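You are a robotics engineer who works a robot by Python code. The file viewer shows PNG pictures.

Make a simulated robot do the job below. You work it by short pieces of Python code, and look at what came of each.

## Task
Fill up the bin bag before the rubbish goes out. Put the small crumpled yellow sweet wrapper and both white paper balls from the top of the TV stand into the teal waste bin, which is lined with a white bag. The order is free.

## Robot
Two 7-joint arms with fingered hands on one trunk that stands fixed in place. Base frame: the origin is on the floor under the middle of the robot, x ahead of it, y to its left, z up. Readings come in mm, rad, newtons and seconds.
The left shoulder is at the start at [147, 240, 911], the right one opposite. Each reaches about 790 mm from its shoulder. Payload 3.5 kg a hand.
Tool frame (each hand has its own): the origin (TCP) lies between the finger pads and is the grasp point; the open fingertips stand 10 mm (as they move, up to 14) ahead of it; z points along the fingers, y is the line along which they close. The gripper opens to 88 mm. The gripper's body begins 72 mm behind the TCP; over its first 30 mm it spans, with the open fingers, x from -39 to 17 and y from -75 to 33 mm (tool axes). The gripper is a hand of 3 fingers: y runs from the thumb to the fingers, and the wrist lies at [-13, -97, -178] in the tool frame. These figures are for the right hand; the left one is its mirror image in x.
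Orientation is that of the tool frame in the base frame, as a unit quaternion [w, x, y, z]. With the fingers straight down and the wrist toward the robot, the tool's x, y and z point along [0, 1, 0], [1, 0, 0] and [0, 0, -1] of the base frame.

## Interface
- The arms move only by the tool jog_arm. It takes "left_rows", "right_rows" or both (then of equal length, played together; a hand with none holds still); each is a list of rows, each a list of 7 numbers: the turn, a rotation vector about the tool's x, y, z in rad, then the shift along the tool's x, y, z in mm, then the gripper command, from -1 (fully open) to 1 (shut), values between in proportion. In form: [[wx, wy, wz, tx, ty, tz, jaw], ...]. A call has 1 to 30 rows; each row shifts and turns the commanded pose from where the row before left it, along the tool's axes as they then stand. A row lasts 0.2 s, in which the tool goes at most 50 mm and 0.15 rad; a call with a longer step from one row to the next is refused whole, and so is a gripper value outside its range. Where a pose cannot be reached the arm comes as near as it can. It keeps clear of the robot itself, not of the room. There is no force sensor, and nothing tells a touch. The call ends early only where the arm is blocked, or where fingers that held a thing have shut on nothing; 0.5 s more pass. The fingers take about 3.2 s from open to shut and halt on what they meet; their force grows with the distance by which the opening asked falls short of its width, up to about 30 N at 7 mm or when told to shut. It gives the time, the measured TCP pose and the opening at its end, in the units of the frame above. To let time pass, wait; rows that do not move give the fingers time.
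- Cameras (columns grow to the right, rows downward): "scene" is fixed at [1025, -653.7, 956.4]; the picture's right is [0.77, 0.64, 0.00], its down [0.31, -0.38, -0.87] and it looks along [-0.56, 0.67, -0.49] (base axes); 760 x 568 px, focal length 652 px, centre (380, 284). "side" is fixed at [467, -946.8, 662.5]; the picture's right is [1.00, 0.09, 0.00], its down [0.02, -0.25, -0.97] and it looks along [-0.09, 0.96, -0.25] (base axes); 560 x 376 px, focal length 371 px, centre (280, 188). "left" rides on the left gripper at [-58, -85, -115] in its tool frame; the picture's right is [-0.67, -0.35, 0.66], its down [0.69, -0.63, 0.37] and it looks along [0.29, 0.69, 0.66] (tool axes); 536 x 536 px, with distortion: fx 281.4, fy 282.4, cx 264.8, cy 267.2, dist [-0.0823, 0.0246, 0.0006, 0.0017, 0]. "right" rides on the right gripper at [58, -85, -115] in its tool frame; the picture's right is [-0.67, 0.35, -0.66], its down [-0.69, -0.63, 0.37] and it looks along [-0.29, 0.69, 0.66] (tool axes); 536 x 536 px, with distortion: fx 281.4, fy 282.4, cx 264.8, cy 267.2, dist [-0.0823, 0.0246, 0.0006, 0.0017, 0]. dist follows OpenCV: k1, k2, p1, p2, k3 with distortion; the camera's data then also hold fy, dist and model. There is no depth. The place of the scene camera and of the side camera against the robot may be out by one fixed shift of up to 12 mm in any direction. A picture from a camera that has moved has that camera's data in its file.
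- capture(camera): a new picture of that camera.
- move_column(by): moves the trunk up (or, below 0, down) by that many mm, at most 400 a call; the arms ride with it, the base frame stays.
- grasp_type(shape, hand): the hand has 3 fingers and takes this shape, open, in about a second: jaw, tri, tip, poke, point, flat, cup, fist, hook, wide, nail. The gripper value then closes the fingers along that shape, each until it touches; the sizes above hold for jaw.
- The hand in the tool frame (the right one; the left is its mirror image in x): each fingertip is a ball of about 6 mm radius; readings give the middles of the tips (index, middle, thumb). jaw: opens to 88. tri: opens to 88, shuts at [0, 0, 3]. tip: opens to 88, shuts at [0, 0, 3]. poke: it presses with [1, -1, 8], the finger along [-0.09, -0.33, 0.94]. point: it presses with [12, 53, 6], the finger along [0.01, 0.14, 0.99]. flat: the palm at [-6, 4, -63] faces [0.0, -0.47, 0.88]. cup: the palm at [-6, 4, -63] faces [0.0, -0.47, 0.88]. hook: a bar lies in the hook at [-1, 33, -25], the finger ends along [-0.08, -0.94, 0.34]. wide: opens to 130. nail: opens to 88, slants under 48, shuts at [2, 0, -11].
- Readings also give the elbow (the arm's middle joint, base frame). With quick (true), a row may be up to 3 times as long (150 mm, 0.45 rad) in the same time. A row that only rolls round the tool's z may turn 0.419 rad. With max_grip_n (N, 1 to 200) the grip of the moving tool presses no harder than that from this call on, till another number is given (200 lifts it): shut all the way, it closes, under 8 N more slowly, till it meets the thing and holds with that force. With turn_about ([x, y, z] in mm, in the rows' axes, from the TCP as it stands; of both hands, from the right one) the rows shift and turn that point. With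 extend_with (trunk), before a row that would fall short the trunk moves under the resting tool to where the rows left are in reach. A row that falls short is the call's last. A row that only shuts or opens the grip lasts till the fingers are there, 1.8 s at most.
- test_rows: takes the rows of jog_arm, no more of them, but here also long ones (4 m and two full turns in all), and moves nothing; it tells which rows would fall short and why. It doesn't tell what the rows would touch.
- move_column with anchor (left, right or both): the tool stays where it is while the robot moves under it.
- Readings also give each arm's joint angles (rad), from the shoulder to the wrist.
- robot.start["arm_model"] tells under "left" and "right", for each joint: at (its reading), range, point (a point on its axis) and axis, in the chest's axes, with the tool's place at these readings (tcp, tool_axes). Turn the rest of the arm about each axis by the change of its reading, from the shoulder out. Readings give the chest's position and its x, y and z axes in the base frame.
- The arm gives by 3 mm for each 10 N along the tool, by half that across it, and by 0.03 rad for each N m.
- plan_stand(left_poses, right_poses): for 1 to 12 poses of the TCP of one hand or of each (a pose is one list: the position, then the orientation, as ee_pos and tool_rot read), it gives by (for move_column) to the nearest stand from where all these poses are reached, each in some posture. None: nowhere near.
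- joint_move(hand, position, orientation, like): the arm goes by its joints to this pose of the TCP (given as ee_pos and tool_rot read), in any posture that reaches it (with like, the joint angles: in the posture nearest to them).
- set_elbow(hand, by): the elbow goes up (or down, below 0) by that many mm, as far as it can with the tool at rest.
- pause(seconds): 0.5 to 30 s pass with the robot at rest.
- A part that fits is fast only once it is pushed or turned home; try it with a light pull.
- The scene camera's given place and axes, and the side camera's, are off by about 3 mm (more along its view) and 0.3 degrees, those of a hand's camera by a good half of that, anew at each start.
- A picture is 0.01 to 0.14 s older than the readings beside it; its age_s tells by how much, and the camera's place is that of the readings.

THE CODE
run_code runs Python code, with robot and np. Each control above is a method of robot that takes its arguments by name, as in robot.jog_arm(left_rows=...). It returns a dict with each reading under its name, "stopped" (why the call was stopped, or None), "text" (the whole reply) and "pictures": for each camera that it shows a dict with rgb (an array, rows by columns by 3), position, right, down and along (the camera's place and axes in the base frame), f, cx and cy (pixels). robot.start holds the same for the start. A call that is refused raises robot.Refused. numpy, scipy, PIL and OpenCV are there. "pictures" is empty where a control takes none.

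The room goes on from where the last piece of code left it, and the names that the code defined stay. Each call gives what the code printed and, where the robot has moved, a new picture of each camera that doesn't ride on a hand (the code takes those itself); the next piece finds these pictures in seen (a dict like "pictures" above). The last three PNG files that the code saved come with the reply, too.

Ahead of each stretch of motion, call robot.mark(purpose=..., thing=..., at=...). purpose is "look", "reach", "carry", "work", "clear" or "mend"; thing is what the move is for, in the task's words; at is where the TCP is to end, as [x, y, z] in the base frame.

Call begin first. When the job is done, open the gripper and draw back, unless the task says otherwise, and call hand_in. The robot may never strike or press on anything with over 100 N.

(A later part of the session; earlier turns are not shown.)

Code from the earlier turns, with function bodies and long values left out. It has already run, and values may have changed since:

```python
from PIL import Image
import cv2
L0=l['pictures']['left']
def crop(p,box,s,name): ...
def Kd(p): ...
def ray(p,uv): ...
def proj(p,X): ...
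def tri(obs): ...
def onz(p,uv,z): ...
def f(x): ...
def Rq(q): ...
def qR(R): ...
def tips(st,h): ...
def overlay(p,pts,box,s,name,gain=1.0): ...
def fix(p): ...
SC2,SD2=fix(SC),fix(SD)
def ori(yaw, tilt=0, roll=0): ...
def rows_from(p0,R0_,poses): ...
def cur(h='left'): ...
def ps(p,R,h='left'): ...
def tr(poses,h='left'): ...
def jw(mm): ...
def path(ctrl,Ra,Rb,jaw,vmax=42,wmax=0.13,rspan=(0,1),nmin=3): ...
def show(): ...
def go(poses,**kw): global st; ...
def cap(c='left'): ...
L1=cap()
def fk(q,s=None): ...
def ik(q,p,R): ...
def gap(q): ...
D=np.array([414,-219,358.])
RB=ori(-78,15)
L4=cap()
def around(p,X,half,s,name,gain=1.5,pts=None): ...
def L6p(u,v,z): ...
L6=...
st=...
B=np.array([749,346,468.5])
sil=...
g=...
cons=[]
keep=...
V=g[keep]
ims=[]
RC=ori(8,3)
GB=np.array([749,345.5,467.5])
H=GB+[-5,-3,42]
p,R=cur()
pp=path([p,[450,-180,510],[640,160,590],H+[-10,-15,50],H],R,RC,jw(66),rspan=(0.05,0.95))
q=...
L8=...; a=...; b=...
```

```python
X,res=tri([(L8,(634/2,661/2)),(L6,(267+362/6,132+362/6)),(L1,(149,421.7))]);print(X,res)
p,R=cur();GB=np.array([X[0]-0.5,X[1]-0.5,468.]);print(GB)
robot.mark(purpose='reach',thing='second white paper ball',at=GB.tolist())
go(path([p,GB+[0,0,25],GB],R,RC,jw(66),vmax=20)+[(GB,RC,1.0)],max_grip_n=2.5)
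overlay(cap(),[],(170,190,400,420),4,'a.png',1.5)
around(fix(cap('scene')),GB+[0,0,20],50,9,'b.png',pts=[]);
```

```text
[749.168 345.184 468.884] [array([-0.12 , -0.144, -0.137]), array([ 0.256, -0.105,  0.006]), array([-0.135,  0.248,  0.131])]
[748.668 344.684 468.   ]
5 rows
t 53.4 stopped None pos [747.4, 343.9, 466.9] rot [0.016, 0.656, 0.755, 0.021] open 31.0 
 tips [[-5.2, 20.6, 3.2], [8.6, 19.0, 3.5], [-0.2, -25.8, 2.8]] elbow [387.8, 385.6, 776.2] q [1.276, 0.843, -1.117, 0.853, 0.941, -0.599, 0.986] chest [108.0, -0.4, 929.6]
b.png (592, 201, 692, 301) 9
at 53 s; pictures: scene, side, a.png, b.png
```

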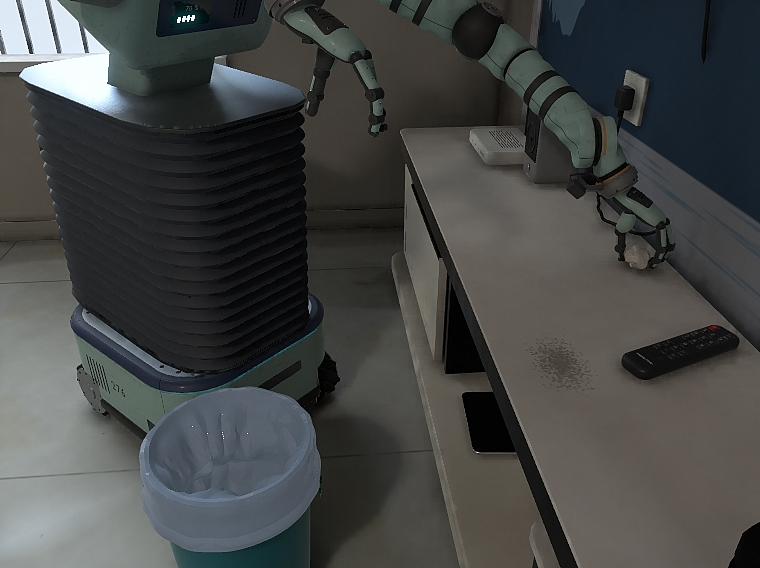

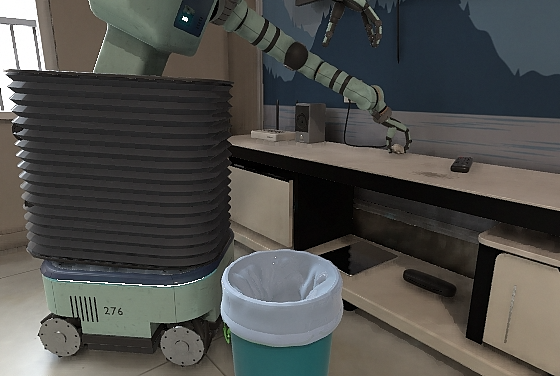

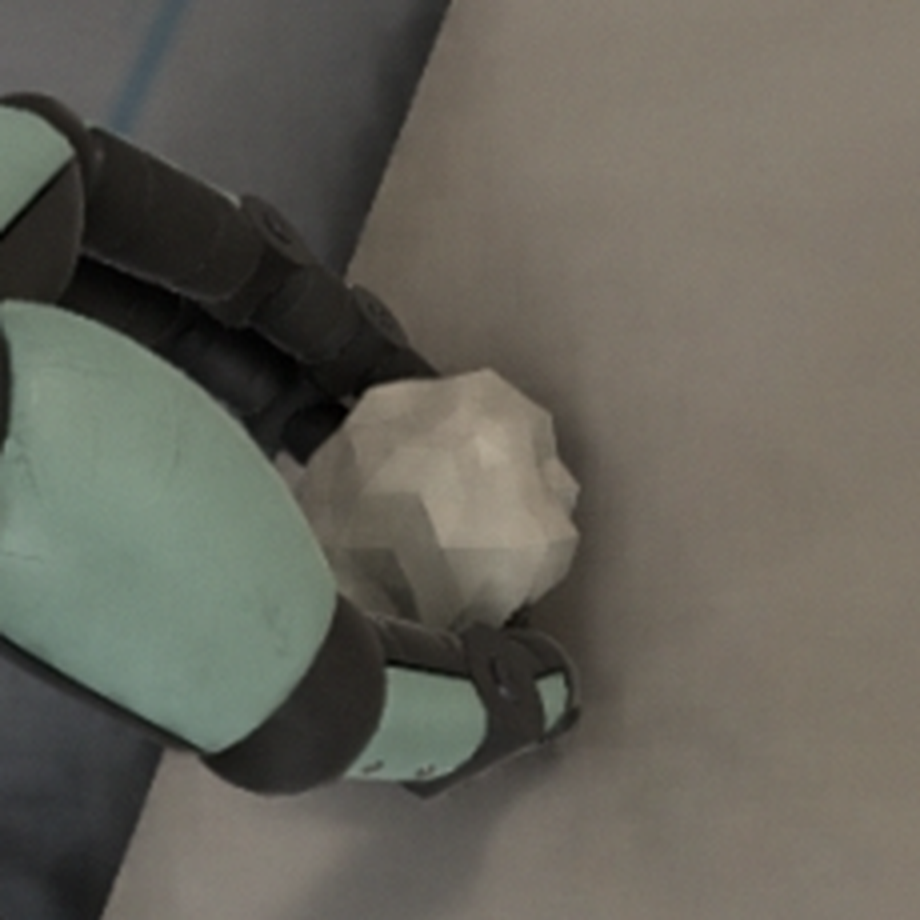

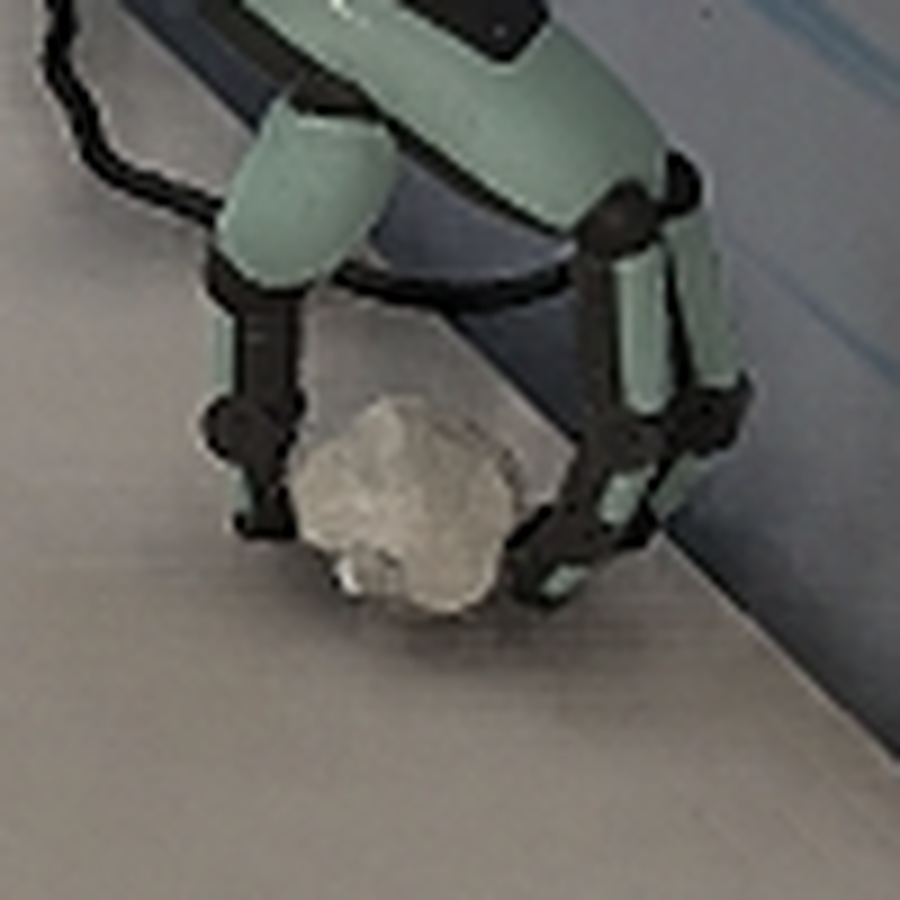

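```python
robot.mark(purpose='carry',thing='second white paper ball',at=D.tolist())
p,R=cur()
go(path([p,p+[-8,-8,55],[675,225,530]],R,ori(-10,5),1.0,vmax=30))
overlay(cap(),[],(170,190,400,420),4,'a.png',1.5)
around(fix(cap('scene')),cur()[0],50,9,'b.png',pts=[]);
```

```text
8 rows
t 55.5 stopped None pos [675.8, 225.4, 532.4] rot [0.035, 0.765, 0.642, 0.026] open 30.6 
 tips [[-5.2, 20.6, 3.2], [8.6, 19.0, 3.5], [0.4, -25.1, 3.1]] elbow [356.7, 434.6, 804.0] q [1.201, 1.047, -1.077, 1.587, 0.785, -0.866, 1.225] chest [108.1, -0.5, 929.7]
b.png (520, 188, 620, 288) 9
at 55 s; pictures: scene, side, a.png, b.png
```

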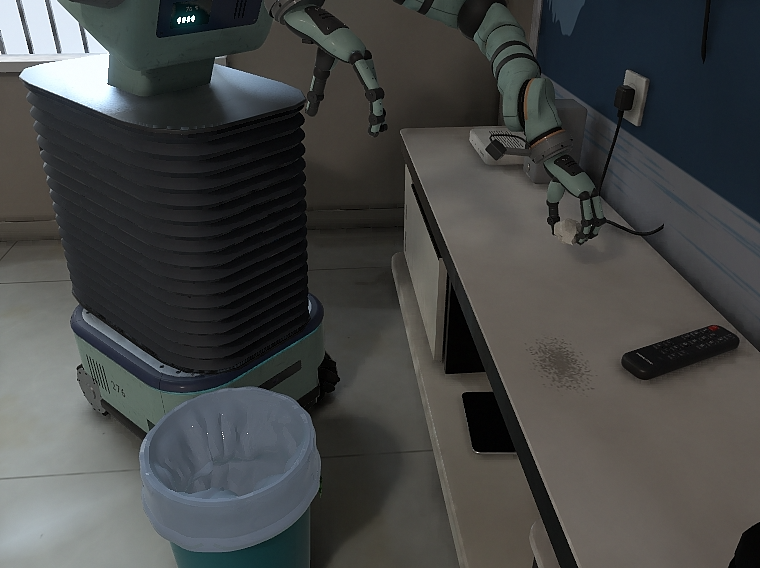

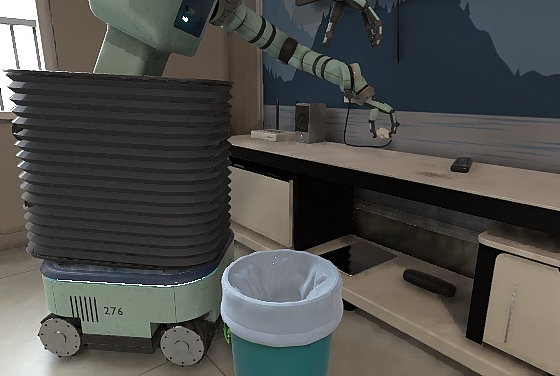

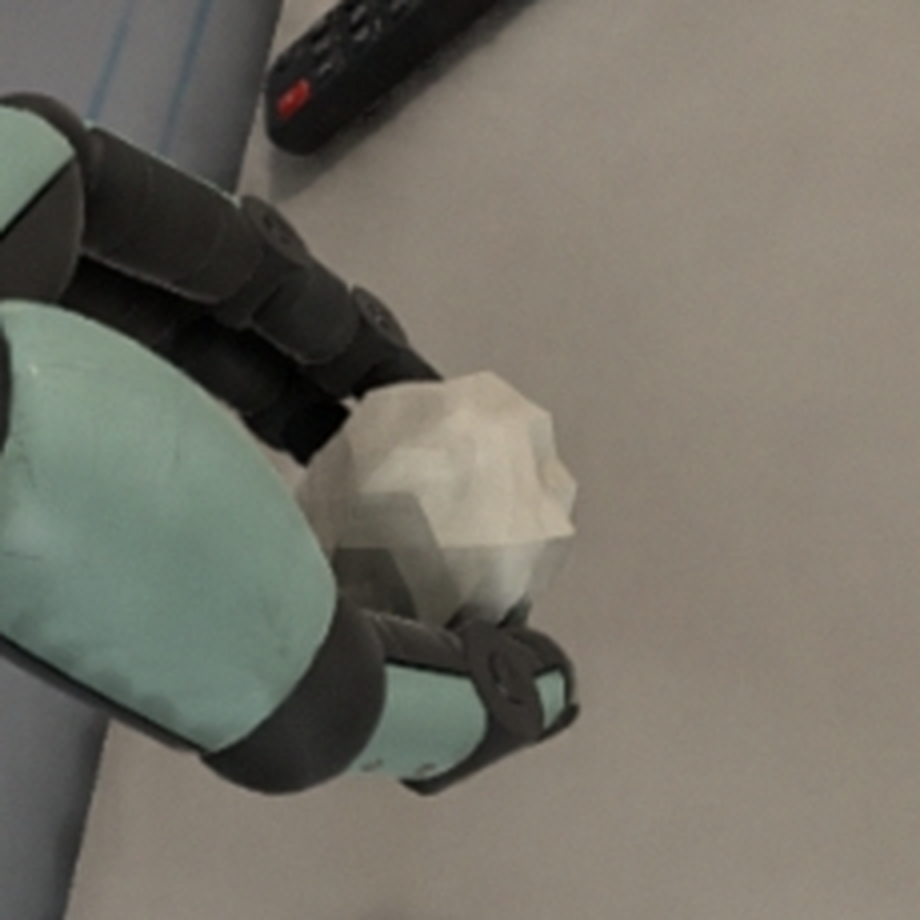

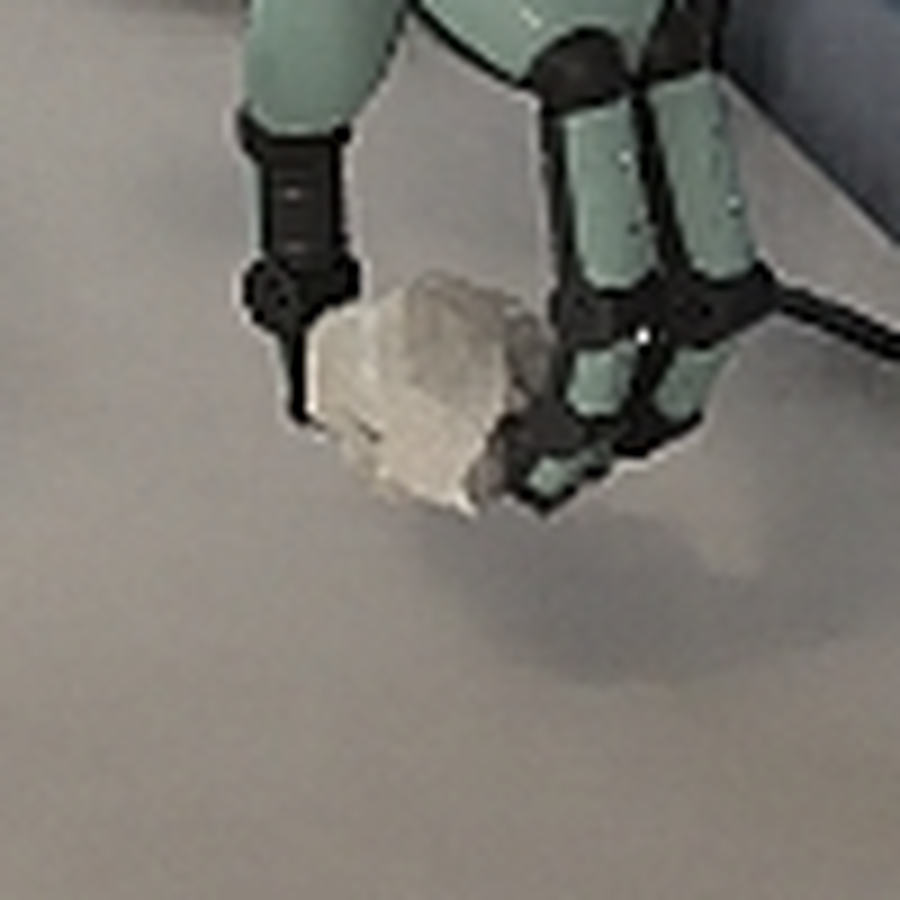

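```python
D=np.array([412,-221,352.])
robot.mark(purpose='carry',thing='second white paper ball',at=D.tolist())
p,R=cur()
ok=go(path([p,[590,60,545],[435,-195,485],D],R,RB,1.0,wmax=0.145))
print('gap',gap(st['left_joint angles']))
if ok and np.linalg.norm(cur()[0]-D)<10 and st['left_opening']>10:
    robot.mark(purpose='clear',thing='second white paper ball',at=cur()[0].tolist())
    st=robot.jog_arm(left_rows=[[0,0,0,0,0,0,jw(65)]]);show()
overlay(cap(),[],(0,0,536,536),2,'a.png',1.2);
```

```text
17 rows
t 60.0 stopped None pos [413.3, -220.6, 353.4] rot [0.13, 0.986, 0.103, 0.013] open 30.6 
 tips [[-5.2, 20.6, 3.2], [8.6, 19.0, 3.5], [0.4, -25.1, 3.1]] elbow [328.7, 124.6, 687.9] q [1.227, -0.098, -1.681, 0.698, 0.295, -0.017, 0.684] chest [107.6, -2.8, 929.6]
gap 50.43805785061181
t 61.4 stopped None pos [413.2, -220.8, 353.5] rot [0.129, 0.986, 0.101, 0.013] open 63.7 
 tips [[-5.4, 39.1, 3.2], [8.5, 37.9, 3.7], [-0.2, -40.3, 1.7]] elbow [328.7, 124.6, 687.9] q [1.227, -0.098, -1.681, 0.698, 0.295, -0.017, 0.684] chest [107.6, -2.8, 929.6]
at 62 s; pictures: scene, side, a.png
```

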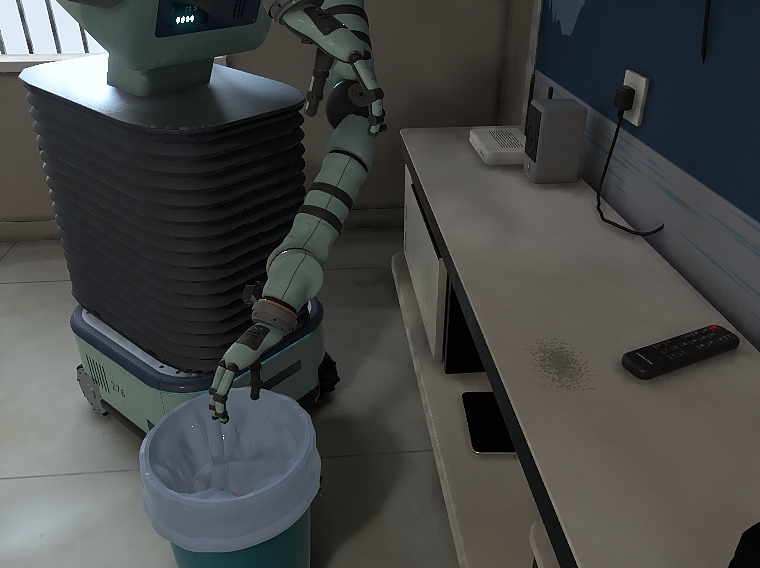

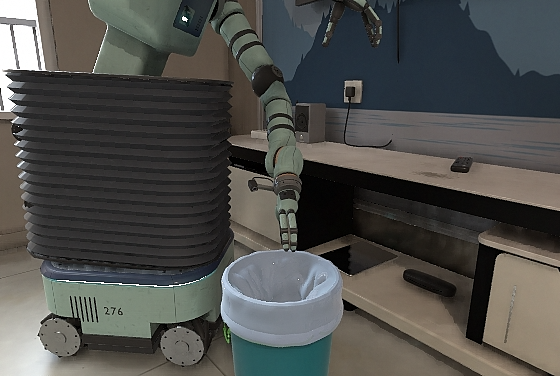

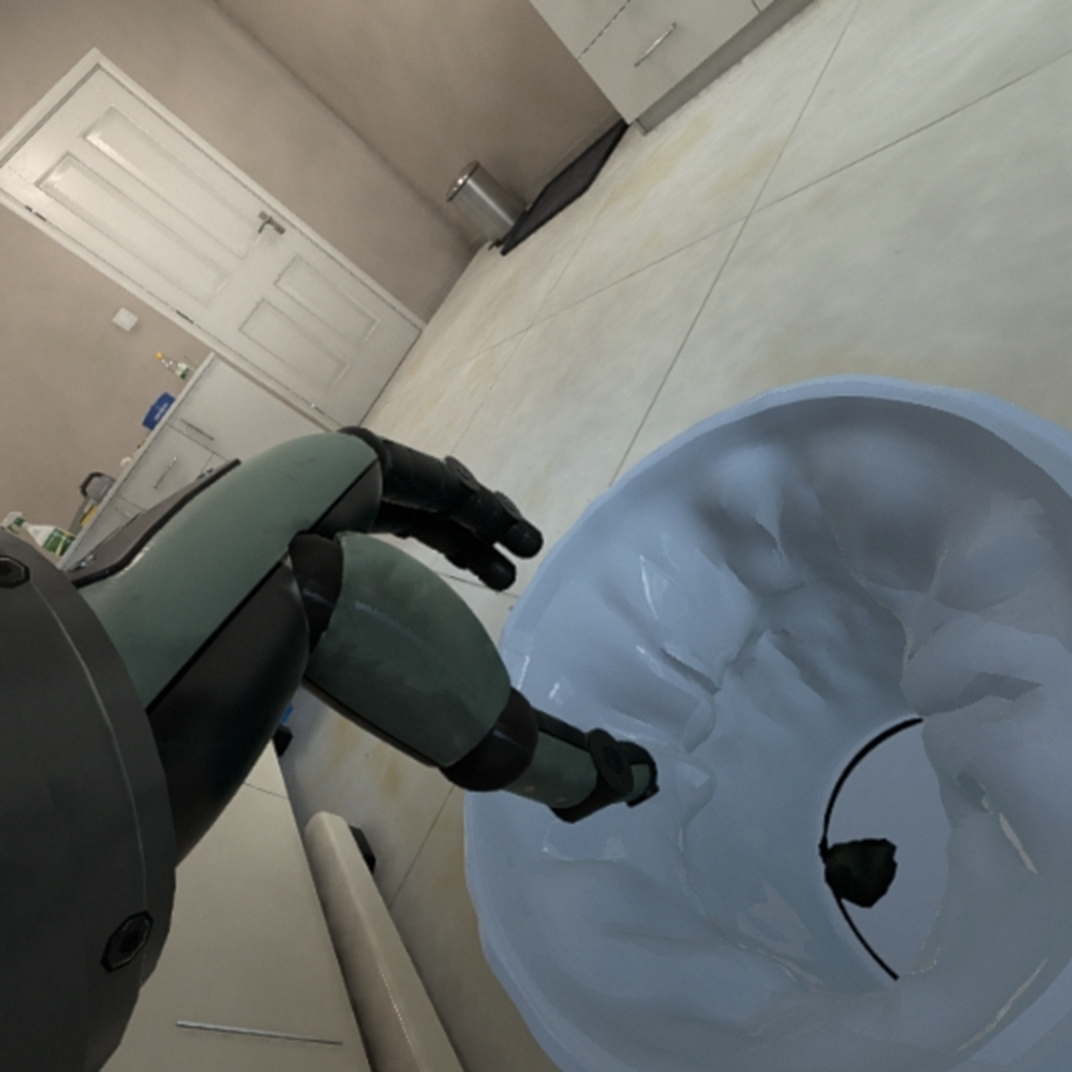

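```python
Eend=np.array([470,-20,540.])
robot.mark(purpose='clear',thing='teal waste bin',at=Eend.tolist())
p,R=cur()
go(path([p,[430,-190,480],Eend],R,ori(-55,3),-1.0))
R2=cap('right');L9=cap()
overlay(R2,[],(0,390,200,536),6,'a.png',1.8);
overlay(L9,[],(0,0,536,536),2,'b.png',1.3);
```

```text
10 rows
t 64.6 stopped None pos [468.6, -19.3, 537.0] rot [0.027, 0.952, 0.304, 0.006] open 81.9 
 tips [[-4.7, 48.1, 2.9], [9.2, 50.2, 2.4], [-0.3, -50.5, 0.6]] elbow [400.3, 356.3, 774.3] q [1.344, 0.759, -1.408, 2.021, 0.709, -1.04, 1.162] chest [107.7, 0.2, 929.7]
at 65 s; pictures: scene, side, a.png, b.png
```

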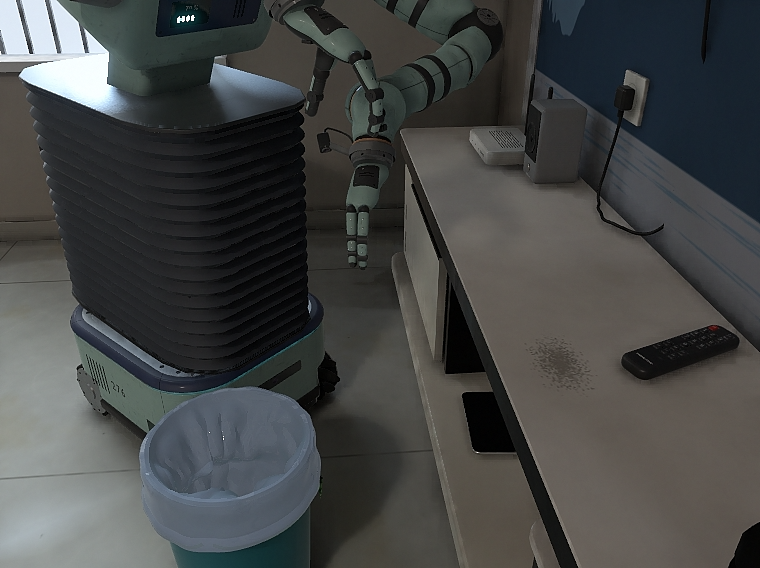

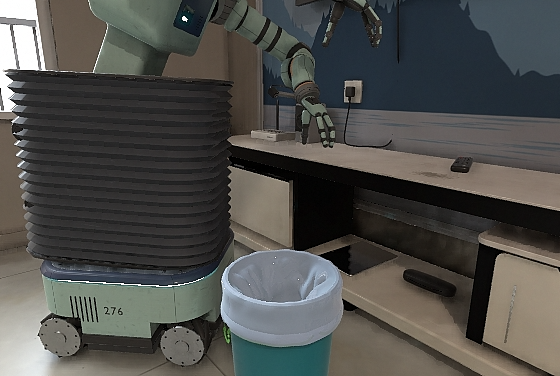

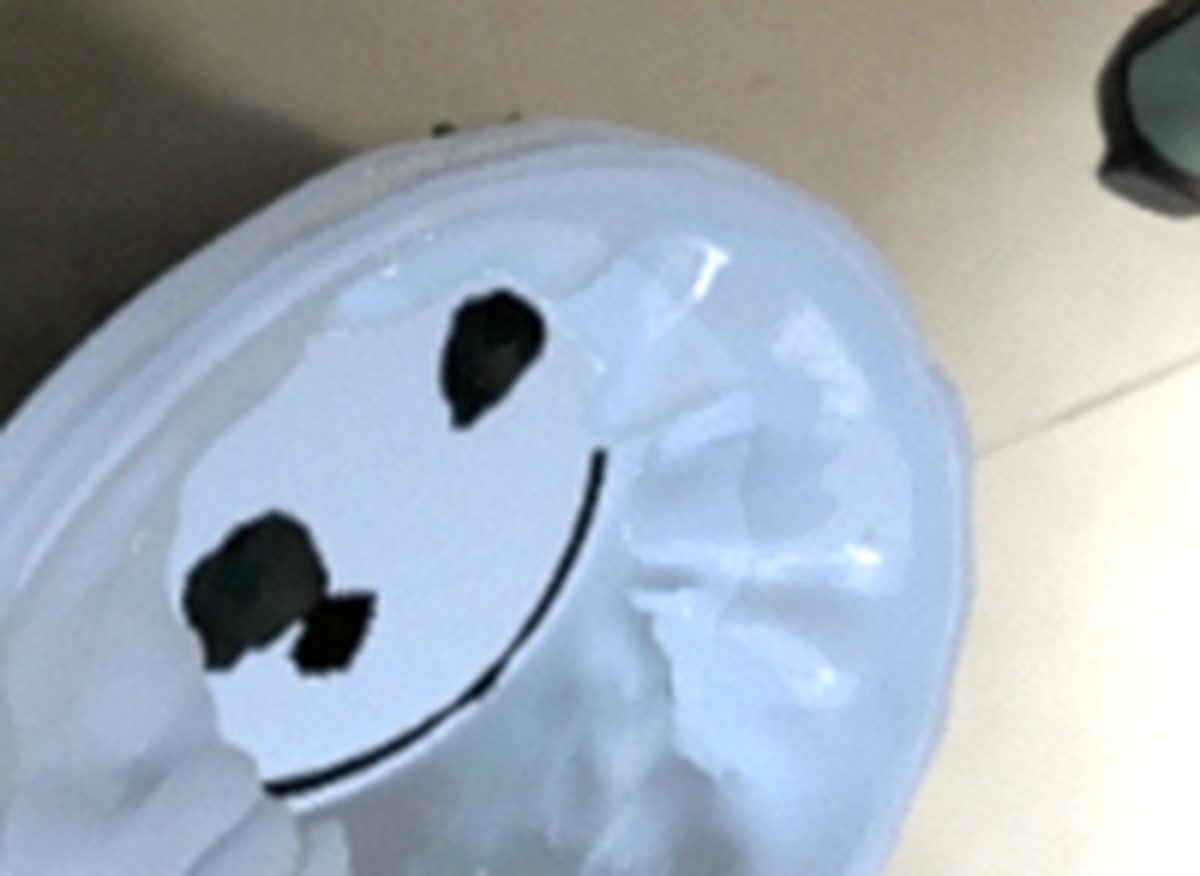

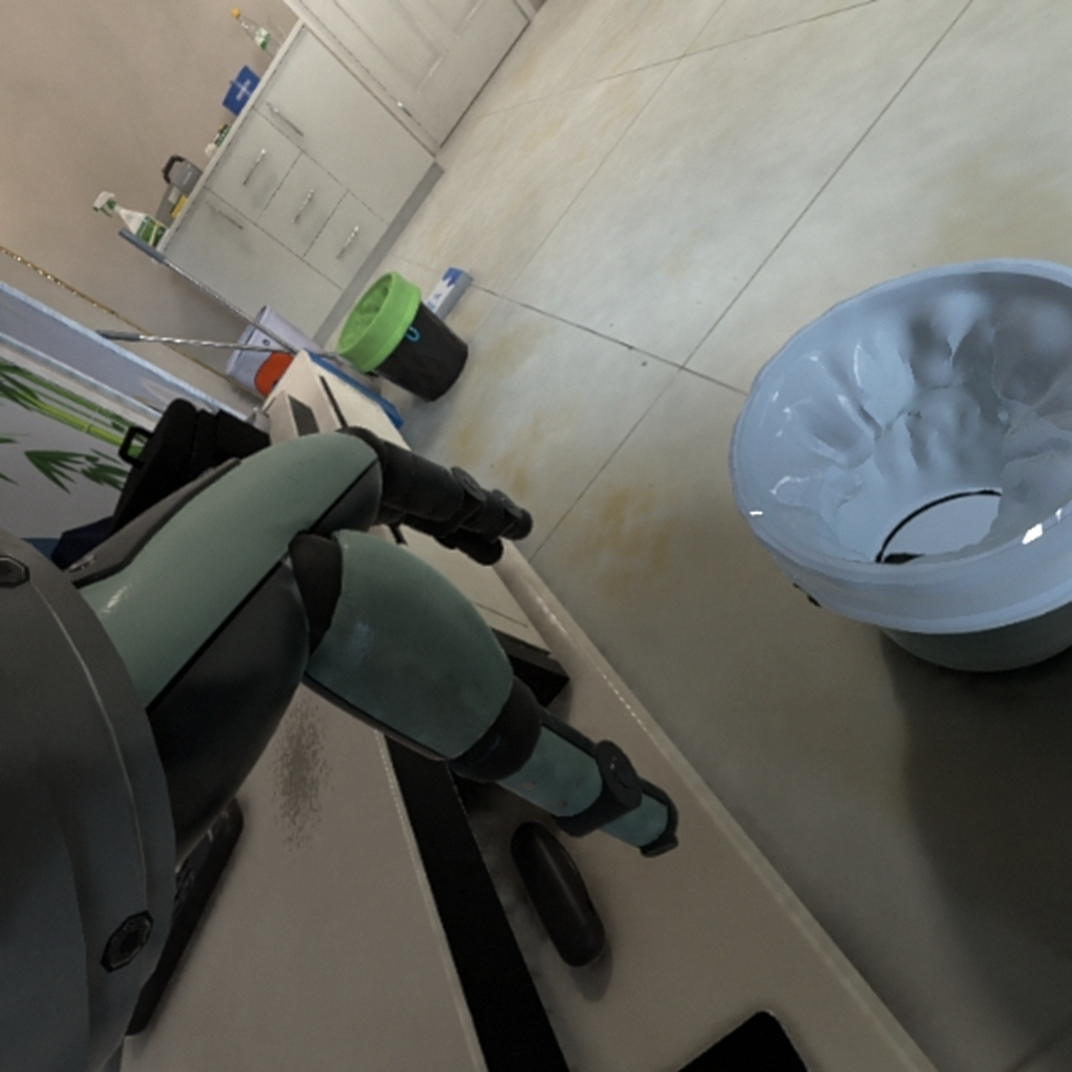

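Request:
hand_in()

```text
Handed in.
```

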